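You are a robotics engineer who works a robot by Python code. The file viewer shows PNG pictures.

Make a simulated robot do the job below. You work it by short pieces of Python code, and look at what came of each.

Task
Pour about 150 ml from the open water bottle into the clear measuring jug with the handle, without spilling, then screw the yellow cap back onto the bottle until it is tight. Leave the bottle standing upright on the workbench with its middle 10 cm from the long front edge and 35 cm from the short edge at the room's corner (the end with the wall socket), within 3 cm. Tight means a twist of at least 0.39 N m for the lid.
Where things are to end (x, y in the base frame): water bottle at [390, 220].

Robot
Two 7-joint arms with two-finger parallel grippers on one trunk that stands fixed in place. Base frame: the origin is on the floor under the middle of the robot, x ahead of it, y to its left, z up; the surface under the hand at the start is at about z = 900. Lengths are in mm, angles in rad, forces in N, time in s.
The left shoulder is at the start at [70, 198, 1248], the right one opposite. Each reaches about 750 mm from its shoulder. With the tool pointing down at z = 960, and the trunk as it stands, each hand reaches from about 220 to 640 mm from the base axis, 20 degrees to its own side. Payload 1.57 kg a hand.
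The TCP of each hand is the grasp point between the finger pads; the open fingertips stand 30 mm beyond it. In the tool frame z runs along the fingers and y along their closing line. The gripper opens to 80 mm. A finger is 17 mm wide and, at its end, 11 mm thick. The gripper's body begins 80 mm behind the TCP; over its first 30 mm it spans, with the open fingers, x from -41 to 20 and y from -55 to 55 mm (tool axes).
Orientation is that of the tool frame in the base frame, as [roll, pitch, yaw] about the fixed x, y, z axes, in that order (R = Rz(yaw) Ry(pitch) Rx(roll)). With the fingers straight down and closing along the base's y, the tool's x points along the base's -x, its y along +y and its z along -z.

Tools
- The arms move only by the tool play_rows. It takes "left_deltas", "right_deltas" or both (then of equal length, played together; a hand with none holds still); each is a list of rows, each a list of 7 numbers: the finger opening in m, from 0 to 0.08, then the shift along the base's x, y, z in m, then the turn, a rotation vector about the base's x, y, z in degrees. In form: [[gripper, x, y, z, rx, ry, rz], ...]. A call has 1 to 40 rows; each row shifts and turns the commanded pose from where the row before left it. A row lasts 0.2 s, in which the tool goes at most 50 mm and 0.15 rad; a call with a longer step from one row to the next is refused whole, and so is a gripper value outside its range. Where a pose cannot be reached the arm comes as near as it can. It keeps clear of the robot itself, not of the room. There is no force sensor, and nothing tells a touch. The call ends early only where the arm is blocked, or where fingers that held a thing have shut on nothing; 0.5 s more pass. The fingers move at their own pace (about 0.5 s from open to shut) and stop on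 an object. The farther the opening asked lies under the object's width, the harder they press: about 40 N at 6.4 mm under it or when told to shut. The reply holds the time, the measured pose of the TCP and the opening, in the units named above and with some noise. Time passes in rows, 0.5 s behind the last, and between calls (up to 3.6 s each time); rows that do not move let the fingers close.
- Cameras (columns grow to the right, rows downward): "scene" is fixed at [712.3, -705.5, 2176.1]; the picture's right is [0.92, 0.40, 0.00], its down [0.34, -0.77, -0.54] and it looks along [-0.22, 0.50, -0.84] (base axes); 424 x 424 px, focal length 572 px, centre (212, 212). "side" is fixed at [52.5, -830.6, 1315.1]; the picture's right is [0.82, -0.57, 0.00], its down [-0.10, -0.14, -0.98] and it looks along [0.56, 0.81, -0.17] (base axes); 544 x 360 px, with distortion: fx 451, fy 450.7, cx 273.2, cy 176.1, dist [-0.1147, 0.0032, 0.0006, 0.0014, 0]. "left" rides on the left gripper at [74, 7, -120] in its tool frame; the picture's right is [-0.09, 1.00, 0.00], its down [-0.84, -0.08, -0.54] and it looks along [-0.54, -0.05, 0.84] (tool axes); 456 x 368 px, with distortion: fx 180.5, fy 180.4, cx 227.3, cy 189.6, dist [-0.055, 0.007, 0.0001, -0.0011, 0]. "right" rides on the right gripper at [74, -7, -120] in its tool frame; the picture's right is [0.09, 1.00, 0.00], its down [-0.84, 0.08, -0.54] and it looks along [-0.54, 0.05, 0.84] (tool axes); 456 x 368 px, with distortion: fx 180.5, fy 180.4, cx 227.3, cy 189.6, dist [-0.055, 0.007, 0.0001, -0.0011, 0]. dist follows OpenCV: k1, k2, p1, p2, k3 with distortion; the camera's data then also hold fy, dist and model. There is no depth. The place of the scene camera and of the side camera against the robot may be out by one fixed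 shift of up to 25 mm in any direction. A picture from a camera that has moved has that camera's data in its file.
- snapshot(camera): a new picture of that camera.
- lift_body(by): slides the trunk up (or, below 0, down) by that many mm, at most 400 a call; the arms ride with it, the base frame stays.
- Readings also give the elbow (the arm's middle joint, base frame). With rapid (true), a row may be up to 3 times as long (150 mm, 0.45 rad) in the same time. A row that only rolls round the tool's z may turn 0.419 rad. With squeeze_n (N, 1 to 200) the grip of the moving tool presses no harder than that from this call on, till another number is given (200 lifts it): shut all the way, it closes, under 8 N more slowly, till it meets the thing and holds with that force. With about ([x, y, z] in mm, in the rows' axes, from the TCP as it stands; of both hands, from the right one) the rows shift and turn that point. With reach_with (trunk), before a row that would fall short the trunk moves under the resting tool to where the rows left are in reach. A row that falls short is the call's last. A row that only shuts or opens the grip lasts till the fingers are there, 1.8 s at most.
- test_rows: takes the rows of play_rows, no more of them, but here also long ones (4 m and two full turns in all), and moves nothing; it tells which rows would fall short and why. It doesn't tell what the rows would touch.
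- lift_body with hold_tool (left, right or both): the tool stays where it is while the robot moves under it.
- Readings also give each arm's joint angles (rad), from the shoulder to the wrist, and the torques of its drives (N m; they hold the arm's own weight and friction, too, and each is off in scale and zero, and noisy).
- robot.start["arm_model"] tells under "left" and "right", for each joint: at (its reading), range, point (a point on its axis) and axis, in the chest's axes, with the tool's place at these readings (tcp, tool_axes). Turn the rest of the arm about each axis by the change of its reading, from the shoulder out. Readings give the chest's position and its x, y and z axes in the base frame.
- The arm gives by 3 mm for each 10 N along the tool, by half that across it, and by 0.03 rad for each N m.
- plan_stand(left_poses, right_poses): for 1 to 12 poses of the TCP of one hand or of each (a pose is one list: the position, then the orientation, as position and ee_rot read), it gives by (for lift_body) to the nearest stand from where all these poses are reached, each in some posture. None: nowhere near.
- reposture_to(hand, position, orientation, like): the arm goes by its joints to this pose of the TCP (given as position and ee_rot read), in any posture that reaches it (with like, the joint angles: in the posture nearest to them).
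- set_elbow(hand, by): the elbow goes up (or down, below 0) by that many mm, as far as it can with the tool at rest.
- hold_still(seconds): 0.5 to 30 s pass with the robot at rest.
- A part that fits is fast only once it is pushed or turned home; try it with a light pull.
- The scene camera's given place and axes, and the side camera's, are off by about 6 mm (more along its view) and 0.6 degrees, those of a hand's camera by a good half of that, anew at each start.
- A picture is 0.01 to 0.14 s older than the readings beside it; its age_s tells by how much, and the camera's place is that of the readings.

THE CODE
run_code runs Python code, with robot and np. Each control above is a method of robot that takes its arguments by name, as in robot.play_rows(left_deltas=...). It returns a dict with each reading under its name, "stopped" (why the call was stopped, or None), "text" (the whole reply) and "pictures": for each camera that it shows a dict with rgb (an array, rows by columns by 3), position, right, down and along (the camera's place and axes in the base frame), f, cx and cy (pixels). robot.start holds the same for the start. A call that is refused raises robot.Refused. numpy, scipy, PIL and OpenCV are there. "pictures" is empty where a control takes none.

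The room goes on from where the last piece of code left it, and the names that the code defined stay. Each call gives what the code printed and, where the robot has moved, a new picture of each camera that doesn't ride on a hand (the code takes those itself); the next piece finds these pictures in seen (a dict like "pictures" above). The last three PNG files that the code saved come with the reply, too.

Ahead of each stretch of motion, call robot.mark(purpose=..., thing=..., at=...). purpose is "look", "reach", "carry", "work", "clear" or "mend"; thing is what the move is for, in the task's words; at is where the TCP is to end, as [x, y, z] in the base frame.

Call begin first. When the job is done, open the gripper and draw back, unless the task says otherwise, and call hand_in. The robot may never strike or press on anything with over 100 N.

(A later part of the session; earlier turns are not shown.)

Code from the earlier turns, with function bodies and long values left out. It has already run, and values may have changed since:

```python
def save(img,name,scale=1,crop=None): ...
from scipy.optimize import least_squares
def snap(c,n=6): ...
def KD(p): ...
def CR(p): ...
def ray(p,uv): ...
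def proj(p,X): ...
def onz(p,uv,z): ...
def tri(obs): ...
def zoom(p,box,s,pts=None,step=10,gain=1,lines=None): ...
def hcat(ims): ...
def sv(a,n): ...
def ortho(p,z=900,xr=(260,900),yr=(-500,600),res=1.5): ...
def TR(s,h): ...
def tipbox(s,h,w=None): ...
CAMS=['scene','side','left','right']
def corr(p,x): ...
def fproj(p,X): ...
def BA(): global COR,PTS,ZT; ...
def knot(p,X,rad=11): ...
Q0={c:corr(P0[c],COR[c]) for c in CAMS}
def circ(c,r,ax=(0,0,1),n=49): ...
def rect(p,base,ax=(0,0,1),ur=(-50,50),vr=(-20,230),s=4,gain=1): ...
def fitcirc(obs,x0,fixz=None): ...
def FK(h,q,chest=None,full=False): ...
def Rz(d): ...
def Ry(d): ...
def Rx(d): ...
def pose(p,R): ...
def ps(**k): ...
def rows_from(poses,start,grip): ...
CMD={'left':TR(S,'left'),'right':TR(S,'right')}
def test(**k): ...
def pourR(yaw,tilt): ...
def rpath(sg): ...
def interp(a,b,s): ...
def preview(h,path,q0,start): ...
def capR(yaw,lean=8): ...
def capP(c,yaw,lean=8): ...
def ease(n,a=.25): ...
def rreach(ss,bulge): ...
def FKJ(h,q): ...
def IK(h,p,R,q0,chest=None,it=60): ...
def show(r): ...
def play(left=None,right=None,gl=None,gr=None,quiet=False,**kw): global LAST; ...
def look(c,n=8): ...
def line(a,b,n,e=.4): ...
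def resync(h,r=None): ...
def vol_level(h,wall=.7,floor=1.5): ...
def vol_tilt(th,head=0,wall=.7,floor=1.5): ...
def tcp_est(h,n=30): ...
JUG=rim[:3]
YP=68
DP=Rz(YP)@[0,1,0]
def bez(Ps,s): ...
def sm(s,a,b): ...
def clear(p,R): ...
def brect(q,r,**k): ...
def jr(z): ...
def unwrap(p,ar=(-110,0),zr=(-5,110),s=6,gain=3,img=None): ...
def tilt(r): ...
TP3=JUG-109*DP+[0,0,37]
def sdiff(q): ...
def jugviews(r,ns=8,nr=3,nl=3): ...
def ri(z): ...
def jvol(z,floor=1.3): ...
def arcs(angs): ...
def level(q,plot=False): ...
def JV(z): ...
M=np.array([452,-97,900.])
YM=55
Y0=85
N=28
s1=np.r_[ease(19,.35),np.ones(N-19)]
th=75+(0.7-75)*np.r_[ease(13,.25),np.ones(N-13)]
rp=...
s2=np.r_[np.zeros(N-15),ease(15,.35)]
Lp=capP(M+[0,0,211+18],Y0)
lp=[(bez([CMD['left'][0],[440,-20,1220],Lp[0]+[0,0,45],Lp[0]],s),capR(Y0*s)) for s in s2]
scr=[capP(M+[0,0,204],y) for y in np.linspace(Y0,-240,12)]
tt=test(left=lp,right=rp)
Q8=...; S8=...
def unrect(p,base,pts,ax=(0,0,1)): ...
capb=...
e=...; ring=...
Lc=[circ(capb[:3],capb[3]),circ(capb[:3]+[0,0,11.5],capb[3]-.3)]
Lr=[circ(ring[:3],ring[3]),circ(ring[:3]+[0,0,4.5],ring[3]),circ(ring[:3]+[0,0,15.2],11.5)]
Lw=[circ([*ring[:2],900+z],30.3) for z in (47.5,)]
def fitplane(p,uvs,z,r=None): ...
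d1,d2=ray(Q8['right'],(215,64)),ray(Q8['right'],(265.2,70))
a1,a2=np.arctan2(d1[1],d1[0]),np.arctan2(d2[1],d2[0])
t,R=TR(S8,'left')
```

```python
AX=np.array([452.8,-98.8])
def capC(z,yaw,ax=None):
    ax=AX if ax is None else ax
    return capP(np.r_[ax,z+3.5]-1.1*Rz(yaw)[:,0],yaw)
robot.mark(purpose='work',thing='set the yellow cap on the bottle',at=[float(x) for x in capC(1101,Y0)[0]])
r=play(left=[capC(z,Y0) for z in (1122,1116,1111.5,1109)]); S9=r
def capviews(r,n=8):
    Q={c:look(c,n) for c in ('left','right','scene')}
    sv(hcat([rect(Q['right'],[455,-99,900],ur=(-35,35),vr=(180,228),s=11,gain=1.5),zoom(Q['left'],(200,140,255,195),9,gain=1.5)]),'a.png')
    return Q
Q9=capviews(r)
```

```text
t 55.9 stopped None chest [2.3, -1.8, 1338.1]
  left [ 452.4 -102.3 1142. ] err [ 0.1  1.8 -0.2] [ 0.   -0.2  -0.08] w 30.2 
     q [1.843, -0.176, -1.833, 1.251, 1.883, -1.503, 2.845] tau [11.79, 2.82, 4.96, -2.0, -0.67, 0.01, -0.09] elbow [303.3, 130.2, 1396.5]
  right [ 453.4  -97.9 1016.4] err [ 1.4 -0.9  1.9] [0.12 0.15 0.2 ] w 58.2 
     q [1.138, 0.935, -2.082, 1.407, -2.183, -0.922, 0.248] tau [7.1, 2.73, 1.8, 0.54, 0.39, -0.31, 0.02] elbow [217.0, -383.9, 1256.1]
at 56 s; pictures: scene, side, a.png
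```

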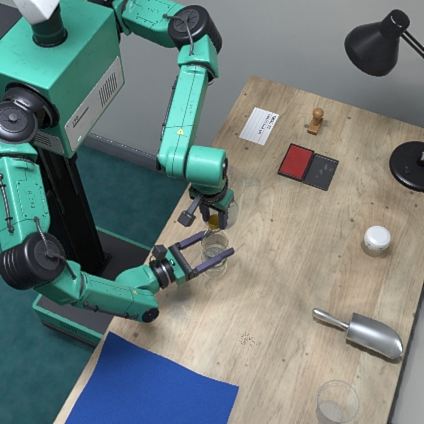

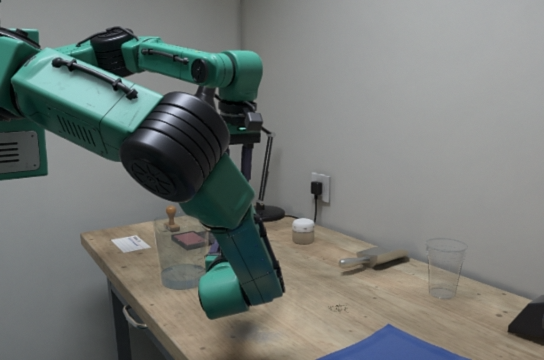

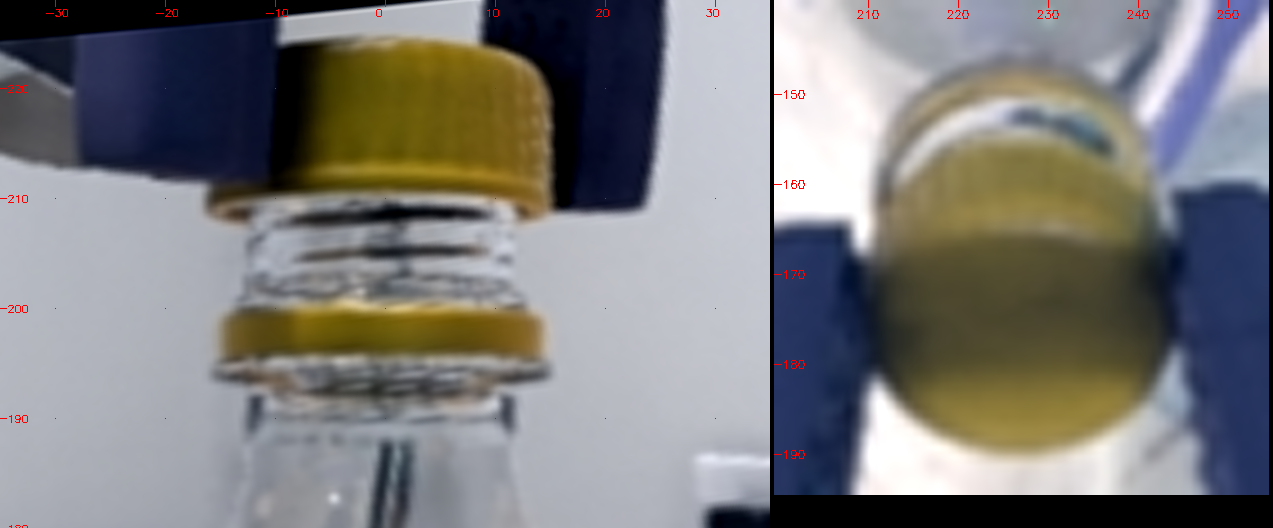

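```python
a=fitplane(Q9['left'],[(227,154.6),(218,157),(236,157.0),(212.8,162.5),(241,162)],1108.5,15.4)
b=fitplane(Q9['left'],[(226.5,146.0),(217,149),(235.5,148.6),(212,155),(240.5,155)],1094.3,15.4)
print(a,b)
d=b[0][:2]-a[0][:2]; print(d)
if np.linalg.norm(d)<2:
    AX=AX+d*.5
    r=play(left=[capC(z,Y0) for z in (1106.5,1104,1102,1100.5)]); S10=r
    Q10=capviews(r)
```

```text
(array([451.3 , -94.86,  15.  ]), array([ 0.3,  0.1,  0.1, -0.4, -0.4])) (array([451.62, -96.04,  15.  ]), array([ 0.2, -0.1,  0.1, -0.3, -0.4]))
[ 0.32 -1.18]
t 56.9 stopped None chest [1.3, -1.3, 1336.1]
  left [ 453.  -102.6 1137.3] err [0.5 2.  3.6] [-0.04 -0.09 -0.07] w 30.2 
     q [1.829, -0.185, -1.838, 1.234, 1.876, -1.499, 2.838] tau [8.87, 1.68, 3.42, -1.85, -0.61, 0.44, -0.05] elbow [305.5, 126.0, 1392.0]
  right [ 453.6  -98.2 1016.4] err [ 1.6 -1.2  1.9] [0.18 0.12 0.2 ] w 58.2 
     q [1.136, 0.932, -2.082, 1.4, -2.183, -0.925, 0.253] tau [6.98, 1.29, 1.43, 1.48, -0.09, -0.45, 0.05] elbow [217.0, -383.9, 1256.1]
at 57 s; pictures: scene, side, a.png
```

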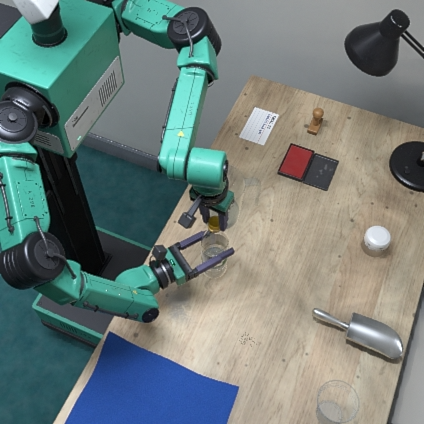

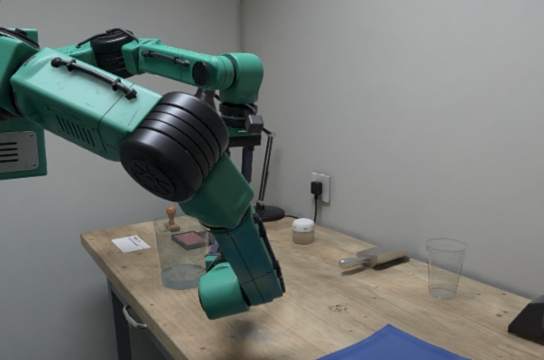

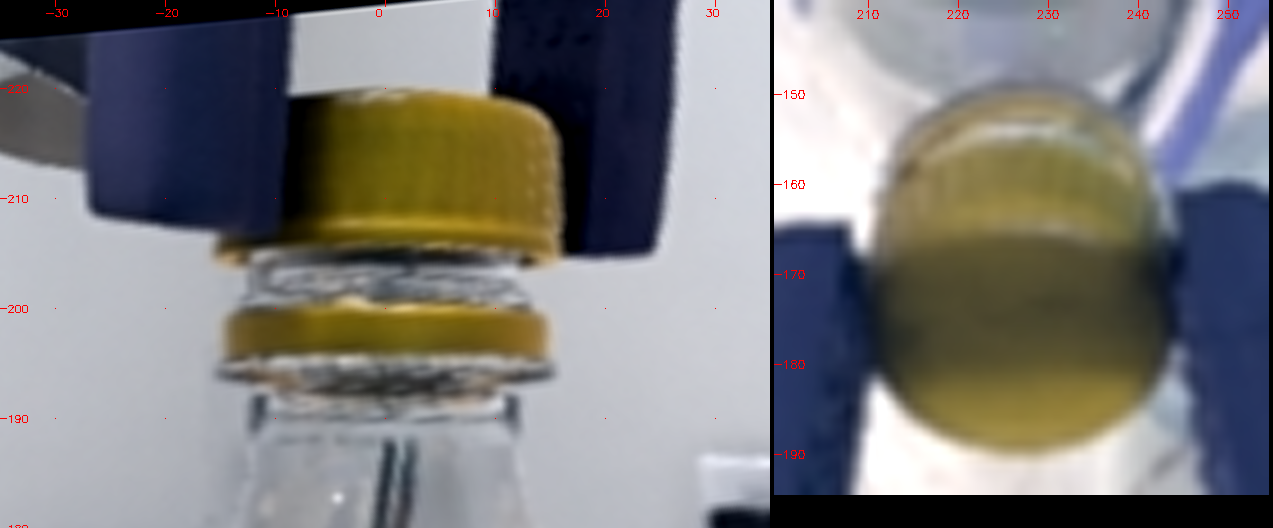

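```python
robot.mark(purpose='work',thing='screw the yellow cap onto the bottle',at=[float(x) for x in capC(1099.5,-238)[0]])
YS=np.linspace(Y0,-238,40)[1:]; ZZ=np.linspace(1100.8,1099.3,39)
r=play(left=[capC(z,y) for z,y in zip(ZZ[:17],YS[:17])]); S11=r
Q11=capviews(r)
sv(hcat([zoom(Q10['right'],(170,10,290,260),4),zoom(Q11['right'],(170,10,290,260),4)]),'b.png')
```

```text
t 60.7 stopped None chest [2.6, -1.5, 1337.0]
  left [ 449.9  -93.6 1136.2] err [-0.1  1.4  2.8] [ 0.13 -0.02  0.43] w 30.2 
     q [1.763, 0.133, -1.745, 1.632, 1.682, -1.292, 0.517] tau [10.73, 1.13, 5.17, -0.67, -0.34, -0.15, -0.08] elbow [318.7, 203.3, 1380.0]
  right [ 453.2  -97.8 1016.4] err [ 1.2 -0.8  1.9] [-0.01 -0.04  0.08] w 58.2 
     q [1.138, 0.937, -2.082, 1.408, -2.183, -0.922, 0.244] tau [7.17, 3.13, 1.63, 0.55, 0.2, 0.08, 0.2] elbow [217.5, -385.7, 1255.0]
at 61 s; pictures: scene, side, a.png, b.png
```

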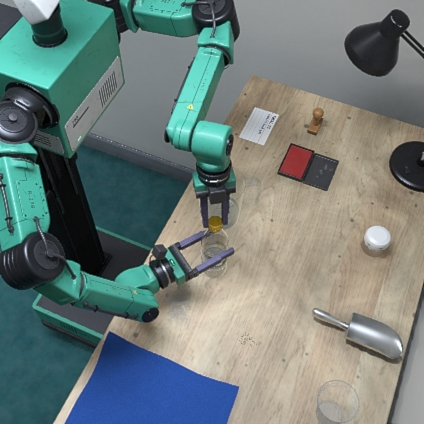

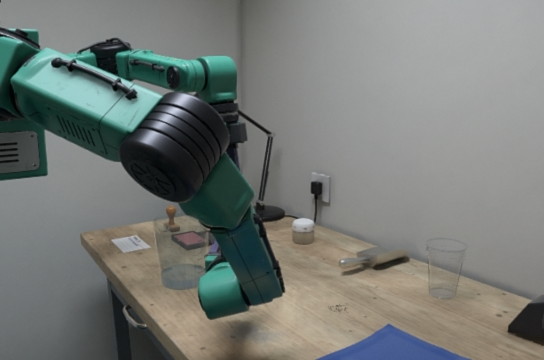

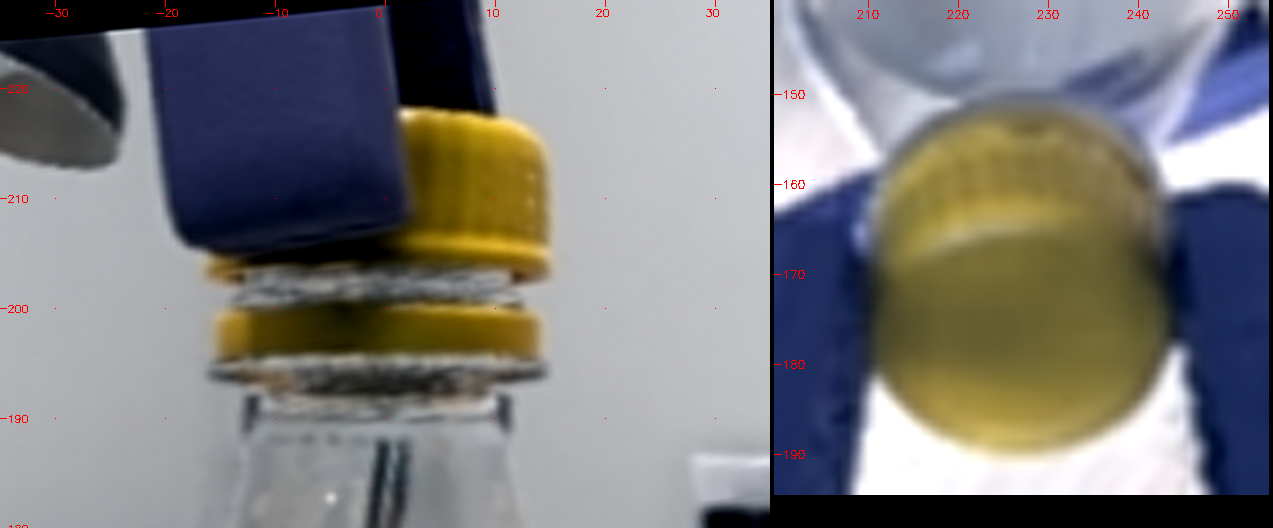

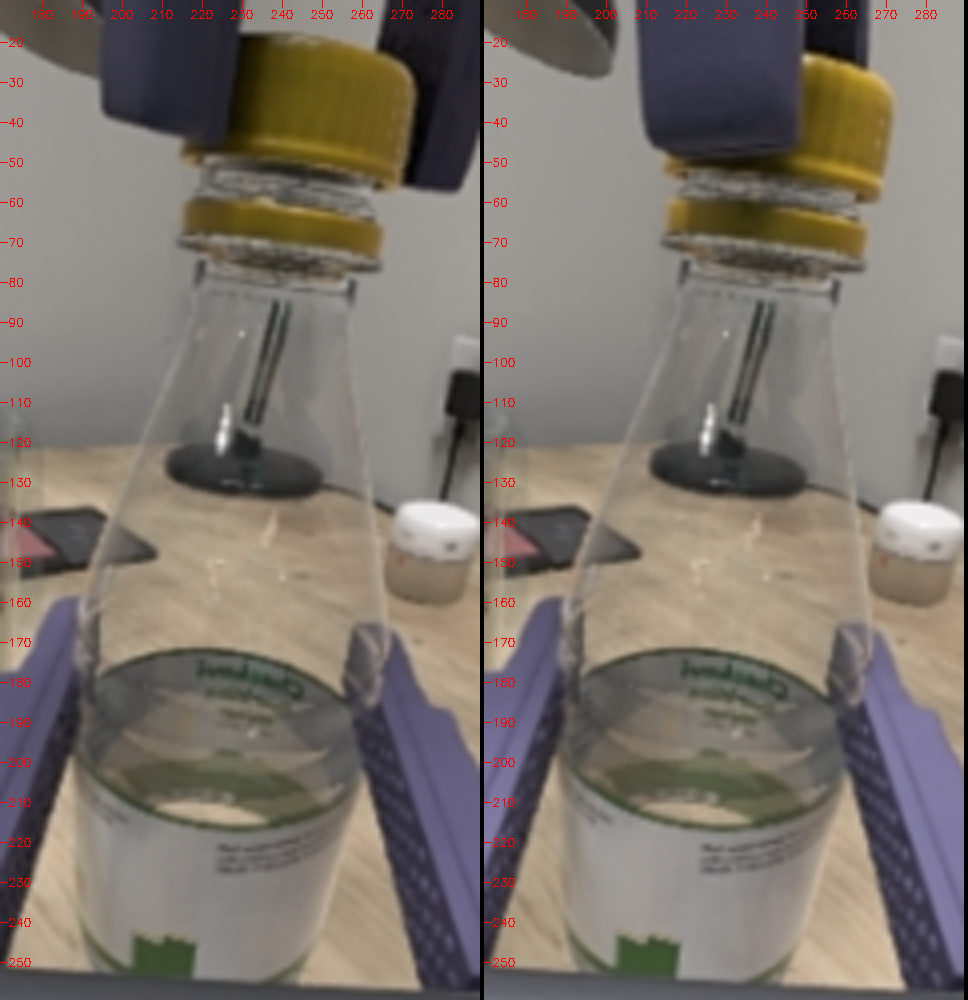

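```python
ZZ=np.linspace(1100.8,1098.8,39); idx=17
for j in (29,39):
    r=play(left=[capC(z,y) for z,y in zip(ZZ[idx:j],YS[idx:j])]); idx=j
    if r['stopped'] or r['left_joint torques'][6]<-.35: break
S12=r; Q12=capviews(r); print(r['text'][-330:])
sv(hcat([zoom(Q10['right'],(170,10,290,260),4),zoom(Q12['right'],(170,10,290,260),4)]),'b.png')
```

```text
t 63.4 stopped None chest [2.1, -1.5, 1336.2]
  left [ 456.8  -96.  1134.3] err [-0.9  1.2  1.8] [ 0.17 -0.02  0.2 ] w 30.2 
     q [1.655, -0.021, -1.618, 1.26, 1.801, -1.531, -1.429] tau [11.07, 0.75, 4.51, -1.05, -0.76, 0.15, -0.14] elbow [320.4, 164.2, 1356.0]
  right [ 453.7  -98.2 1016.5] err [ 1.7 -1.2  2. ] [0.22 0.29 0.2 ] w 58.2 
     q [1.143, 0.939, -2.082, 1.412, -2.183, -0.918, 0.251] tau [6.66, 2.63, 1.02, 0.99, -0.07, -0.11, -0.07] elbow [216.2, -384.1, 1252.2]
t 65.8 stopped None chest [3.3, -0.9, 1337.6]
  left [ 456.5 -102.1 1134.9] err [0.7 1.8 2.9] [ 0.03 -0.22  1.76] w 30.9 
     q [1.635, -0.188, -1.623, 1.108, 1.696, -1.674, -2.829] tau [11.56, 0.35, 4.04, 0.03, -0.58, -0.18, -0.96] elbow [311.1, 123.8, 1352.1]
  right [ 453.7  -98.2 1016.4] err [ 1.7 -1.2  1.9] [ 0.39 -0.05 -1.4 ] w 58.2 
     q [1.119, 0.942, -2.068, 1.417, -2.152, -0.918, 0.215] tau [6.48, 2.04, 0.94, 0.61, -0.51, -0.06, -0.01] elbow [214.5, -386.5, 1252.9]
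.215]
right_joint torques: [6.48, 2.04, 0.94, 0.61, -0.51, -0.06, -0.01]
right_elbow: [214.5, -386.5, 1252.9]
left joints allow a turn about the tool's z of: [0.0, -5.934]
trunk travel left (down, up): [-911.0, 29.0]
chest position: [3.3, -0.9, 1337.6]
chest axes: [[1.0, 0.0, -0.0017], [0.0, 1.0, 0.0009], [0.0017, -0.0009, 1.0]]
at 66 s; pictures: scene, side, a.png, b.png
```

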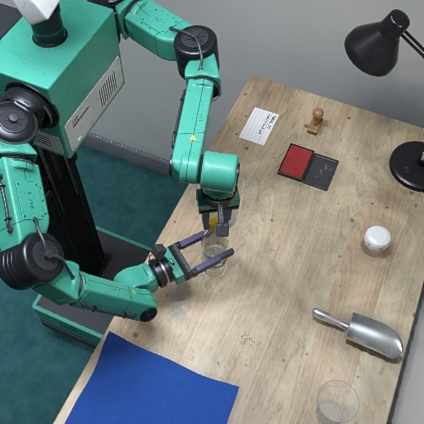

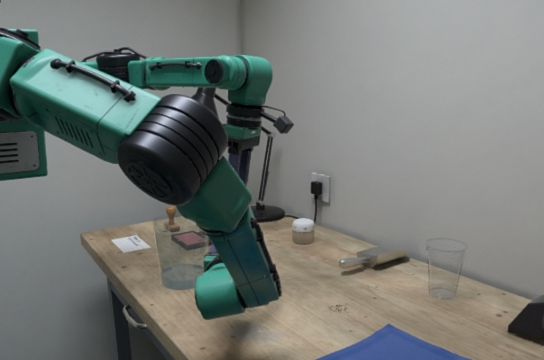

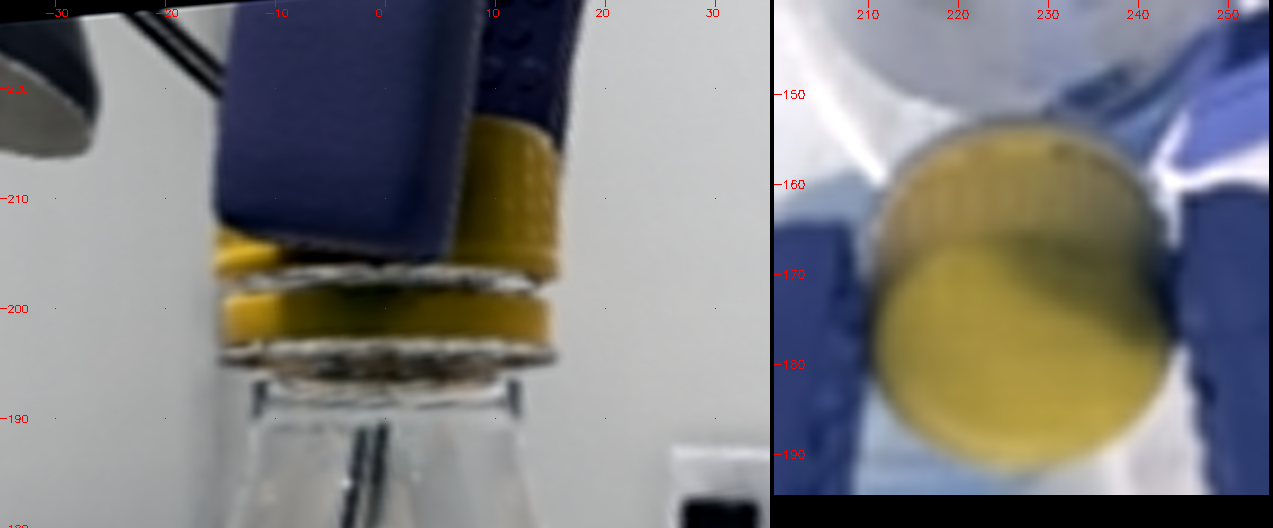

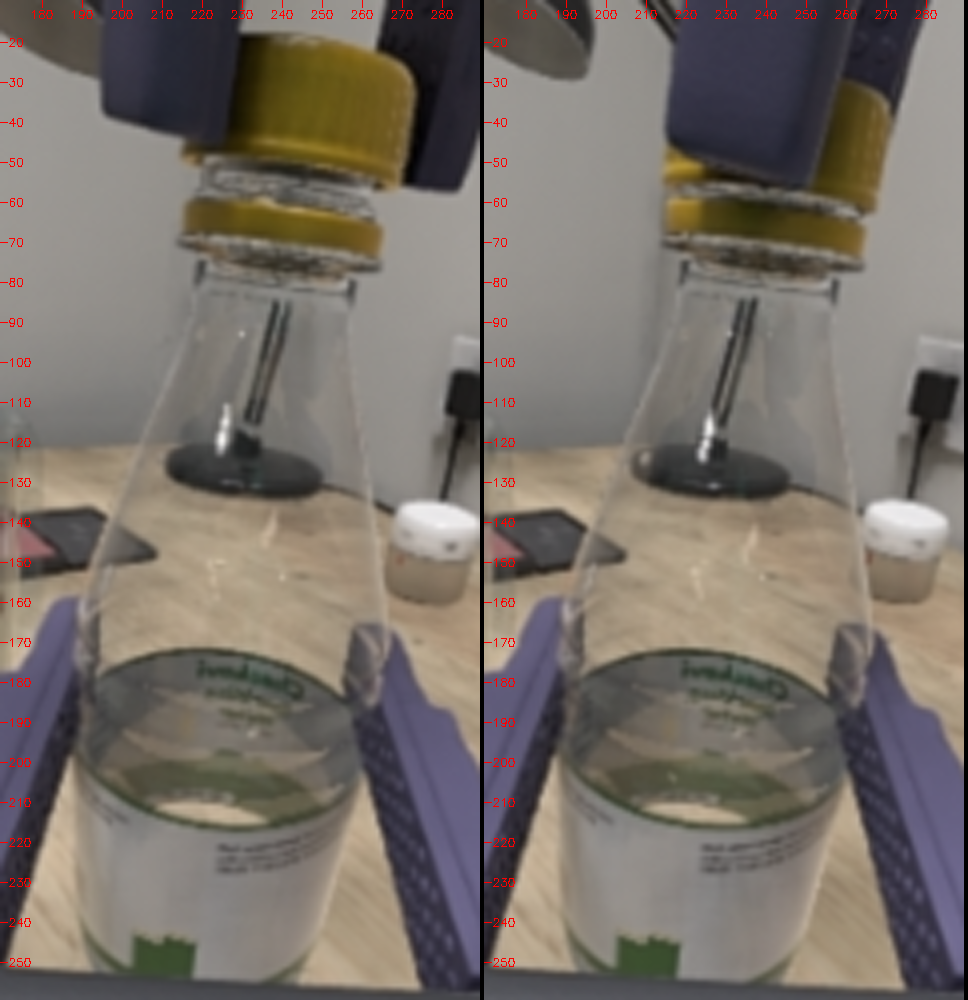

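```python
p,R=CMD['right']; pb=p-105*R[:,2]+[0,0,25]
rp=[(p,R)]*3+line((p,R),(pb,R),7)
tt=test(right=rp); print(tt)
GOAL=np.array([390.,219.])
def carry(s):
    P_=bez([np.r_[AX,1098.8],np.r_[AX,1290],np.r_[AX,1345],np.r_[GOAL,1345],np.r_[GOAL,1290],np.r_[GOAL,1100.3]],s)
    u=np.linalg.norm(P_[:2]-AX)/np.linalg.norm(GOAL-AX)
    return P_,capC(P_[2],-238+75*u,P_[:2])
sg=np.linspace(0,1,400); PP=np.array([carry(s)[0] for s in sg]); al=np.r_[0,np.cumsum(np.linalg.norm(np.diff(PP,axis=0),axis=1))]
sc=np.interp(ease(30,.3)*al[-1],al,sg); lp=[carry(s)[1] for s in sc]
for s in sc: P_=carry(s)[0]; print(P_.round(),'gap',round(np.linalg.norm(P_[:2]-JUG[:2])-90),'bottom over rim',round(P_[2]-201-JUG[2]))
print(test(left=lp))
if tt.startswith('every'):
    robot.mark(purpose='clear',thing='water bottle',at=[float(x) for x in pb])
    r=play(right=rp,gr=[.062,.074]+[.08]*8); S13=r
    Q13={c:look(c,10) for c in CAMS}
    sv(hcat([rect(Q13['right'],[455,-99,900],ur=(-45,45),vr=(-30,235),s=4,gain=2),zoom(Q13['right'],(100,20,300,280),4,step=50)]),'a.png')
    sv(zoom(Q13['left'],(200,140,255,195),9,gain=1.5),'b.png')
```

```text
every row is in reach
[ 453.  -99. 1101.] gap 66 bottom over rim -144
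[ 453.  -99. 1108.] gap 66 bottom over rim -137
[ 453.  -99. 1119.] gap 66 bottom over rim -125
[ 453.  -99. 1135.] gap 65 bottom over rim -110
[ 453.  -99. 1153.] gap 65 bottom over rim -91
[ 453.  -97. 1175.] gap 63 bottom over rim -70
[ 452.  -94. 1199.] gap 60 bottom over rim -46
[ 451.  -88. 1224.] gap 54 bottom over rim -21
[ 449.  -77. 1248.] gap 43 bottom over rim 4
[ 445.  -61. 1270.] gap 27 bottom over rim 25
[ 441.  -41. 1286.] gap 7 bottom over rim 41
[ 437.  -18. 1298.] gap -17 bottom over rim 53
[ 432.    7. 1306.] gap -41 bottom over rim 62
[ 427.   33. 1311.] gap -64 bottom over rim 66
[ 422.   59. 1312.] gap -71 bottom over rim 68
[ 416.   85. 1311.] gap -52 bottom over rim 66
[ 411.  111. 1307.] gap -28 bottom over rim 62
[ 406.  136. 1299.] gap -3 bottom over rim 54
[ 402.  160. 1287.] gap 21 bottom over rim 42
[ 398.  180. 1271.] gap 41 bottom over rim 26
[ 394.  196. 1250.] gap 58 bottom over rim 5
[ 392.  207. 1226.] gap 69 bottom over rim -19
[ 391.  214. 1201.] gap 75 bottom over rim -44
[ 390.  217. 1177.] gap 79 bottom over rim -68
[ 390.  218. 1155.] gap 80 bottom over rim -90
[ 390.  219. 1136.] gap 81 bottom over rim -109
[ 390.  219. 1121.] gap 81 bottom over rim -124
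[ 390.  219. 1110.] gap 81 bottom over rim -135
[ 390.  219. 1103.] gap 81 bottom over rim -142
[ 390.  219. 1100.] gap 81 bottom over rim -145
every row is in reach
t 69.0 stopped None chest [3.7, -0.8, 1336.8]
  left [ 456.5 -102.  1134.9] err [0.7 1.9 2.9] [ 0.13 -0.16  0.05] w 30.4 
     q [1.637, -0.185, -1.625, 1.117, 1.693, -1.676, -2.855] tau [10.56, 0.65, 4.47, -0.69, -0.39, 0.14, 0.0] elbow [307.7, 127.8, 1351.0]
  right [ 392.1 -183.4 1039.8] err [ 0.3 -0.4  0.3] [0.21 0.37 0.14] w 80.1 
     q [1.239, 1.288, -2.187, 1.602, -2.384, -1.019, 0.351] tau [5.82, 2.16, 2.75, 0.6, 0.59, -0.78, 0.03] elbow [150.1, -432.6, 1291.7]
at 69 s; pictures: scene, side, a.png, b.png
```

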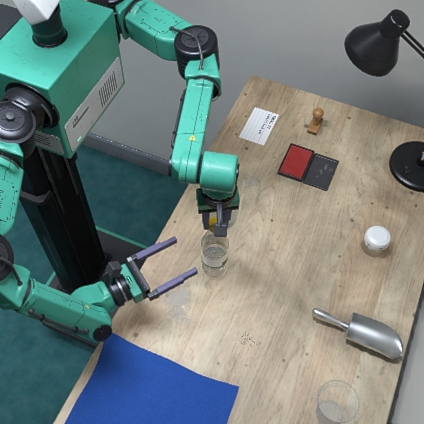

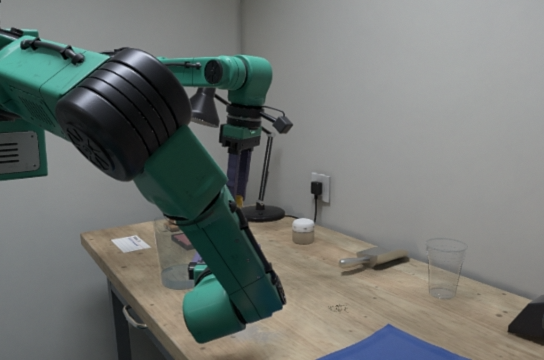

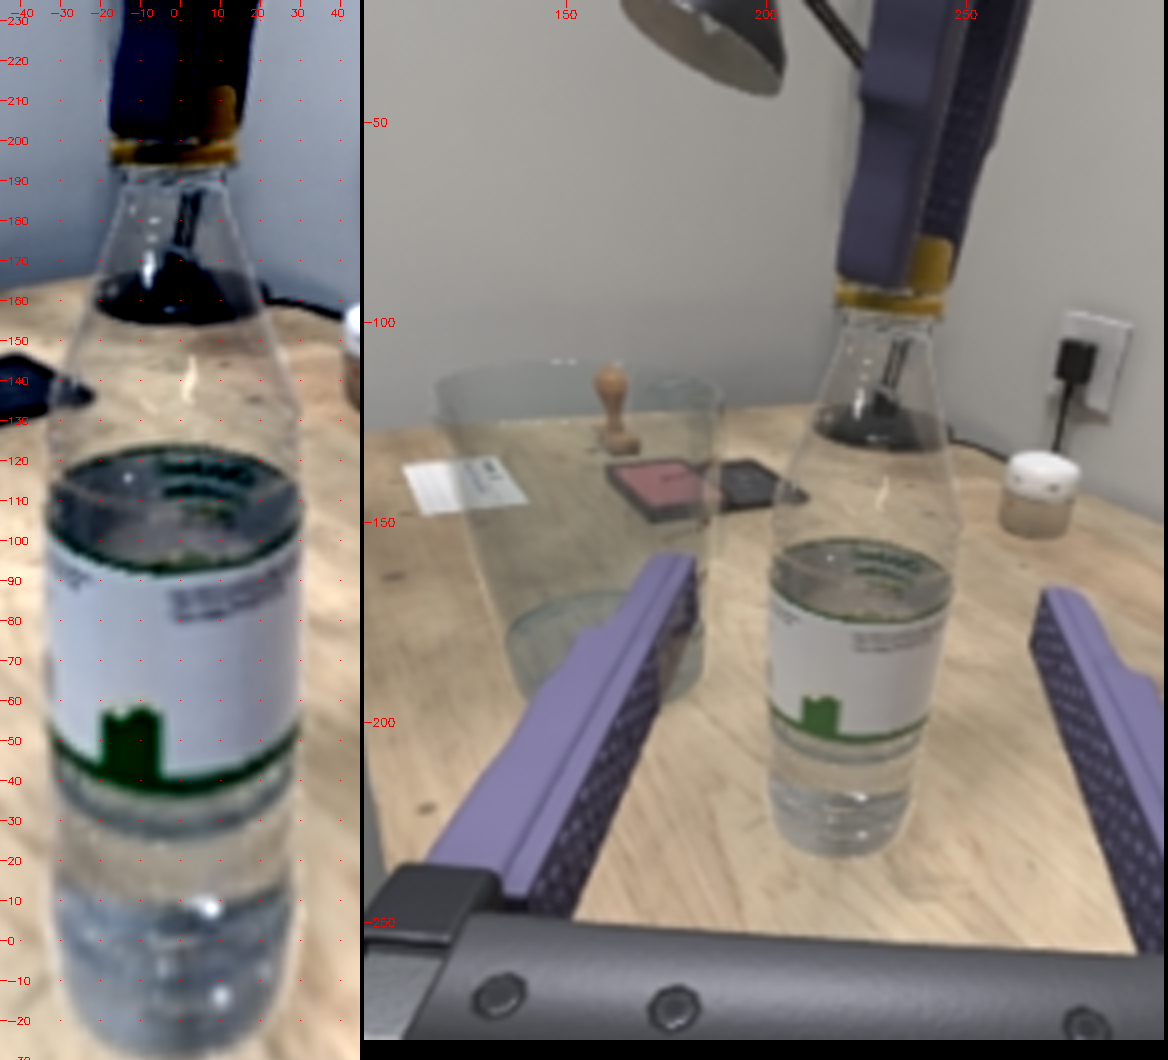

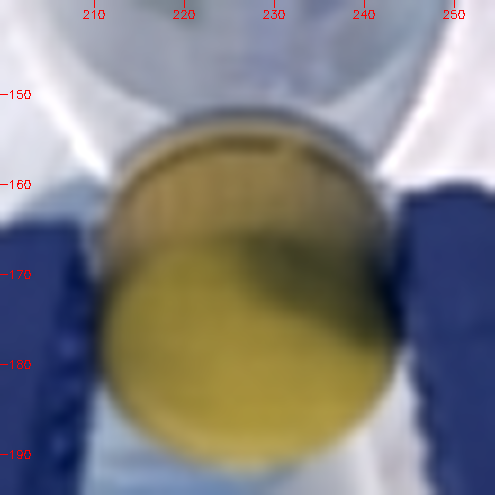

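```python
robot.mark(purpose='carry',thing='water bottle',at=[float(x) for x in lp[-1][0]])
r=play(left=lp[:3]+[carry(np.interp(27,al,sg))[1]]); S14=r
Q14={c:look(c,6) for c in ('left','right')}
sv(hcat([rect(Q14['right'],[455,-99,900],ur=(-45,45),vr=(-30,255),s=4,gain=2),zoom(Q14['left'],(200,140,255,195),9,gain=1.5)]),'a.png')
```

```text
t 70.2 stopped None chest [4.5, -1.5, 1337.9]
  left [ 456.6 -101.4 1159.2] err [0.9 2.4 0.2] [ 0.07 -0.07  0.16] w 30.4 
     q [1.677, -0.18, -1.58, 1.115, 1.712, -1.726, -2.854] tau [12.91, 0.87, 5.67, -1.46, -0.74, -0.25, -0.12] elbow [309.2, 125.3, 1363.1]
  right [ 392.5 -183.5 1039.3] err [ 0.7 -0.5 -0.2] [0.25 0.42 0.08] w 80.1 
     q [1.239, 1.286, -2.187, 1.602, -2.382, -1.019, 0.347] tau [5.72, 2.17, 2.7, 0.95, 0.53, -0.7, 0.03] elbow [150.1, -432.6, 1291.7]
at 70 s; pictures: scene, side, a.png
```

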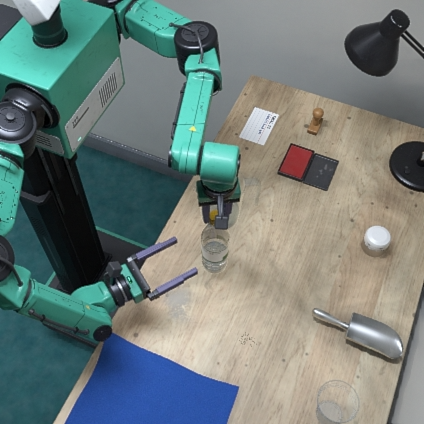

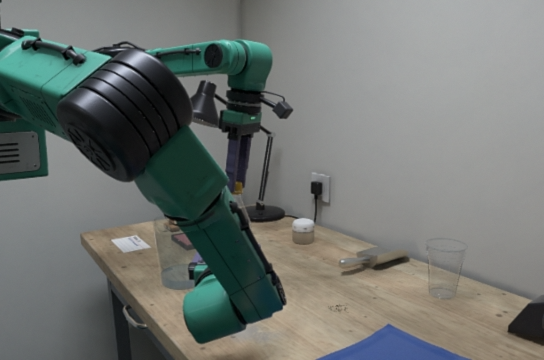

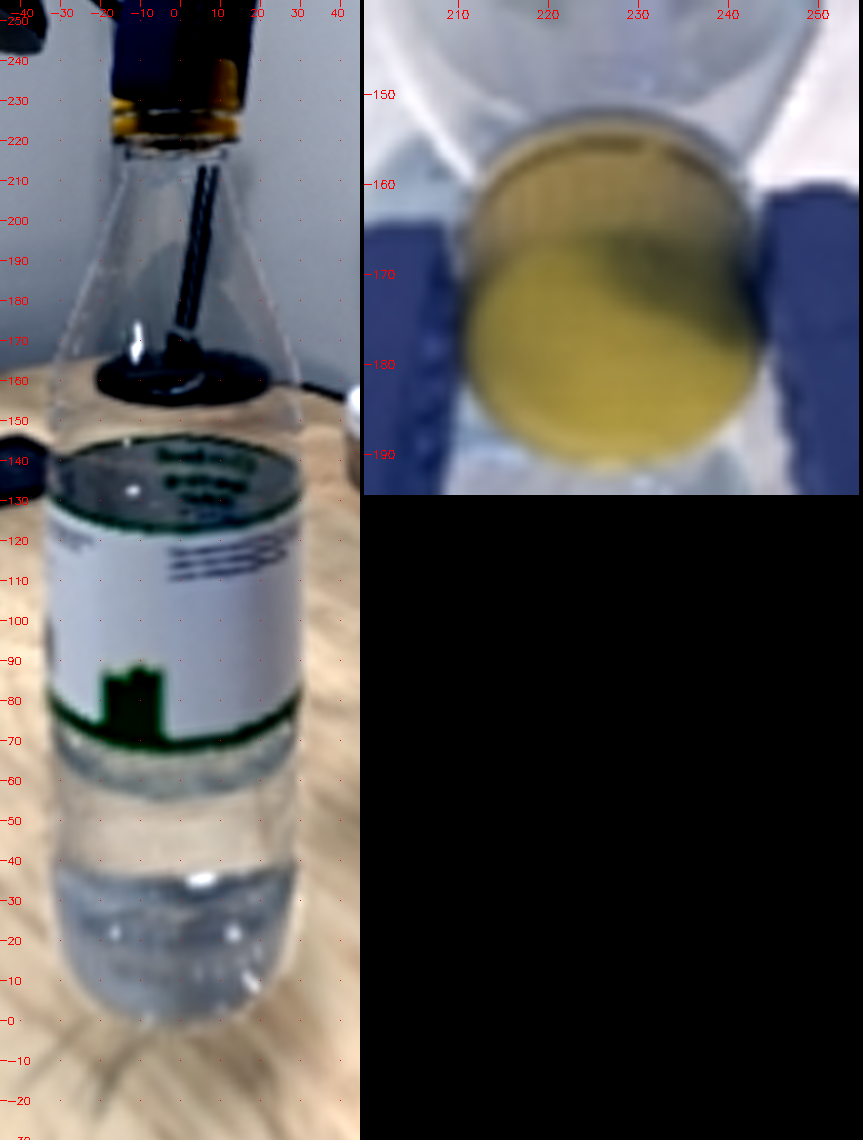

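```python
sc=np.interp(27+ease(28,.3)*(al[-1]-27),al,sg); lp=[carry(s)[1] for s in sc]
tt=test(left=lp); print(tt)
if tt.startswith('every'):
    r=play(left=lp); S15=r
    Q15={c:look(c,8) for c in CAMS}
    G=[390,220,900]
    sv(hcat([rect(Q15[c],G,ur=(-50,50),vr=(-50,255),s=3.5,gain=2) for c in ('right','scene')]),'a.png')
    sv(zoom(Q15['left'],(0,0,456,368),2.5,step=50),'b.png')
```

```text
every row is in reach
t 76.3 stopped None chest [2.3, -0.2, 1338.2]
  left [ 395.7  222.1 1134.5] err [0.7 1.6 1. ] [ 0.17  0.13 -0.13] w 30.4 
     q [1.977, 1.147, -1.969, 2.15, 1.827, -1.508, -1.894] tau [9.33, -1.46, 6.32, -0.92, -0.46, -0.07, -0.04] elbow [187.4, 415.1, 1380.8]
  right [ 392.  -182.9 1039.7] err [0.2 0.1 0.2] [0.16 0.35 0.03] w 80.1 
     q [1.236, 1.283, -2.187, 1.595, -2.381, -1.025, 0.349] tau [5.84, 2.11, 2.59, 0.59, 0.57, -0.7, 0.07] elbow [150.1, -431.5, 1291.8]
at 76 s; pictures: scene, side, a.png, b.png
```

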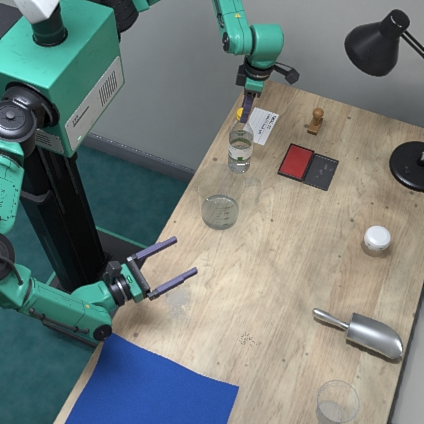

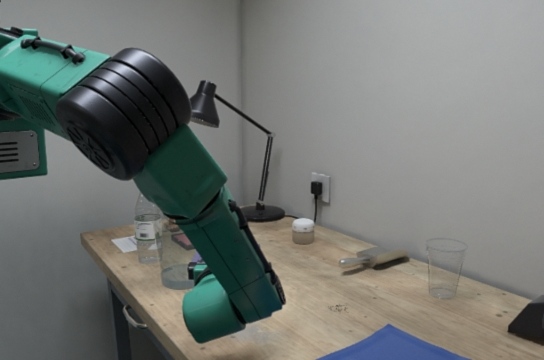

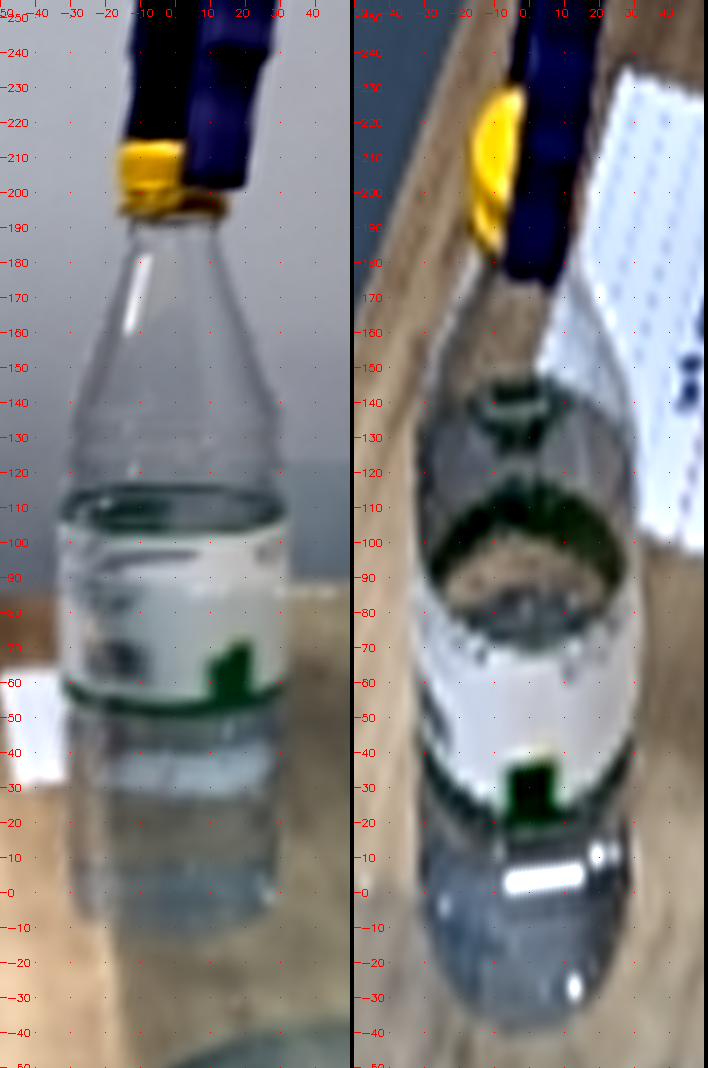

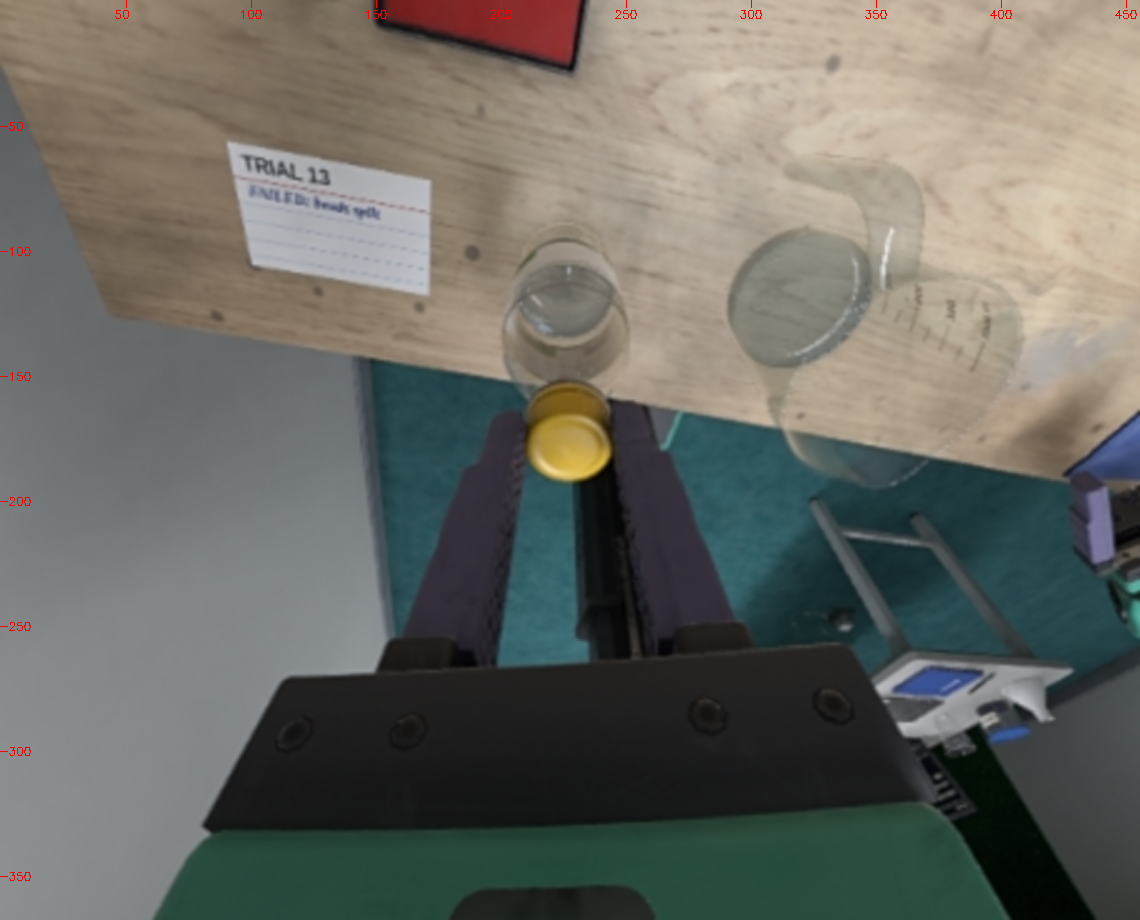

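```python
p,R=CMD['left']; pb=p+[0,0,95]
lp=[(p,R)]*3+line((p,R),(pb,R),6)
tt=test(left=lp); print(tt)
if tt.startswith('every'):
    robot.mark(purpose='clear',thing='water bottle',at=[float(x) for x in pb])
    r=play(left=lp,gl=[.036,.05,.065]+[.08]*6); S16=r
    Q16={c:look(c,15) for c in CAMS}
    sv(hcat([rect(Q16[c],G,ur=(-50,50),vr=(-50,255),s=3.2,gain=2) for c in ('right','scene')]+[zoom(Q16['left'],(255,65,365,160),8,gain=2.5)]),'a.png')
    sv(hcat([zoom(Q0['scene'],(130,70,424,424),2.4,step=50),zoom(Q16['scene'],(130,70,424,424),2.4,step=50)]),'b.png')
    sv(zoom(Q16['left'],(0,0,456,368),2.5,step=50),'c.png')
    print('bench corner',onz(Q15['left'],(43,126),900),'front edge',onz(Q15['left'],(300,167),900))
```

```text
every row is in reach
t 79.6 stopped None chest [2.4, -0.3, 1338.2]
  left [ 395.9  221.6 1226.9] err [ 0.9  1.1 -1.6] [ 0.14  0.24 -0.13] w 79.8 
     q [2.142, 1.112, -1.834, 2.07, 2.042, -1.721, -1.887] tau [8.75, -2.44, 6.17, -2.37, -0.67, 0.02, -0.1] elbow [188.0, 410.9, 1405.5]
  right [ 392.1 -182.9 1039.6] err [0.3 0.1 0.1] [ 0.2   0.39 -0.09] w 80.1 
     q [1.236, 1.283, -2.187, 1.595, -2.381, -1.025, 0.349] tau [6.06, 2.78, 2.71, 0.81, 0.54, -0.7, 0.02] elbow [150.1, -431.5, 1291.8]
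bench corner [289.40092881 568.42927    900.        ] front edge [293.27102824  28.61541446 900.        ]
at 80 s; pictures: scene, side, a.png, b.png, c.png
```

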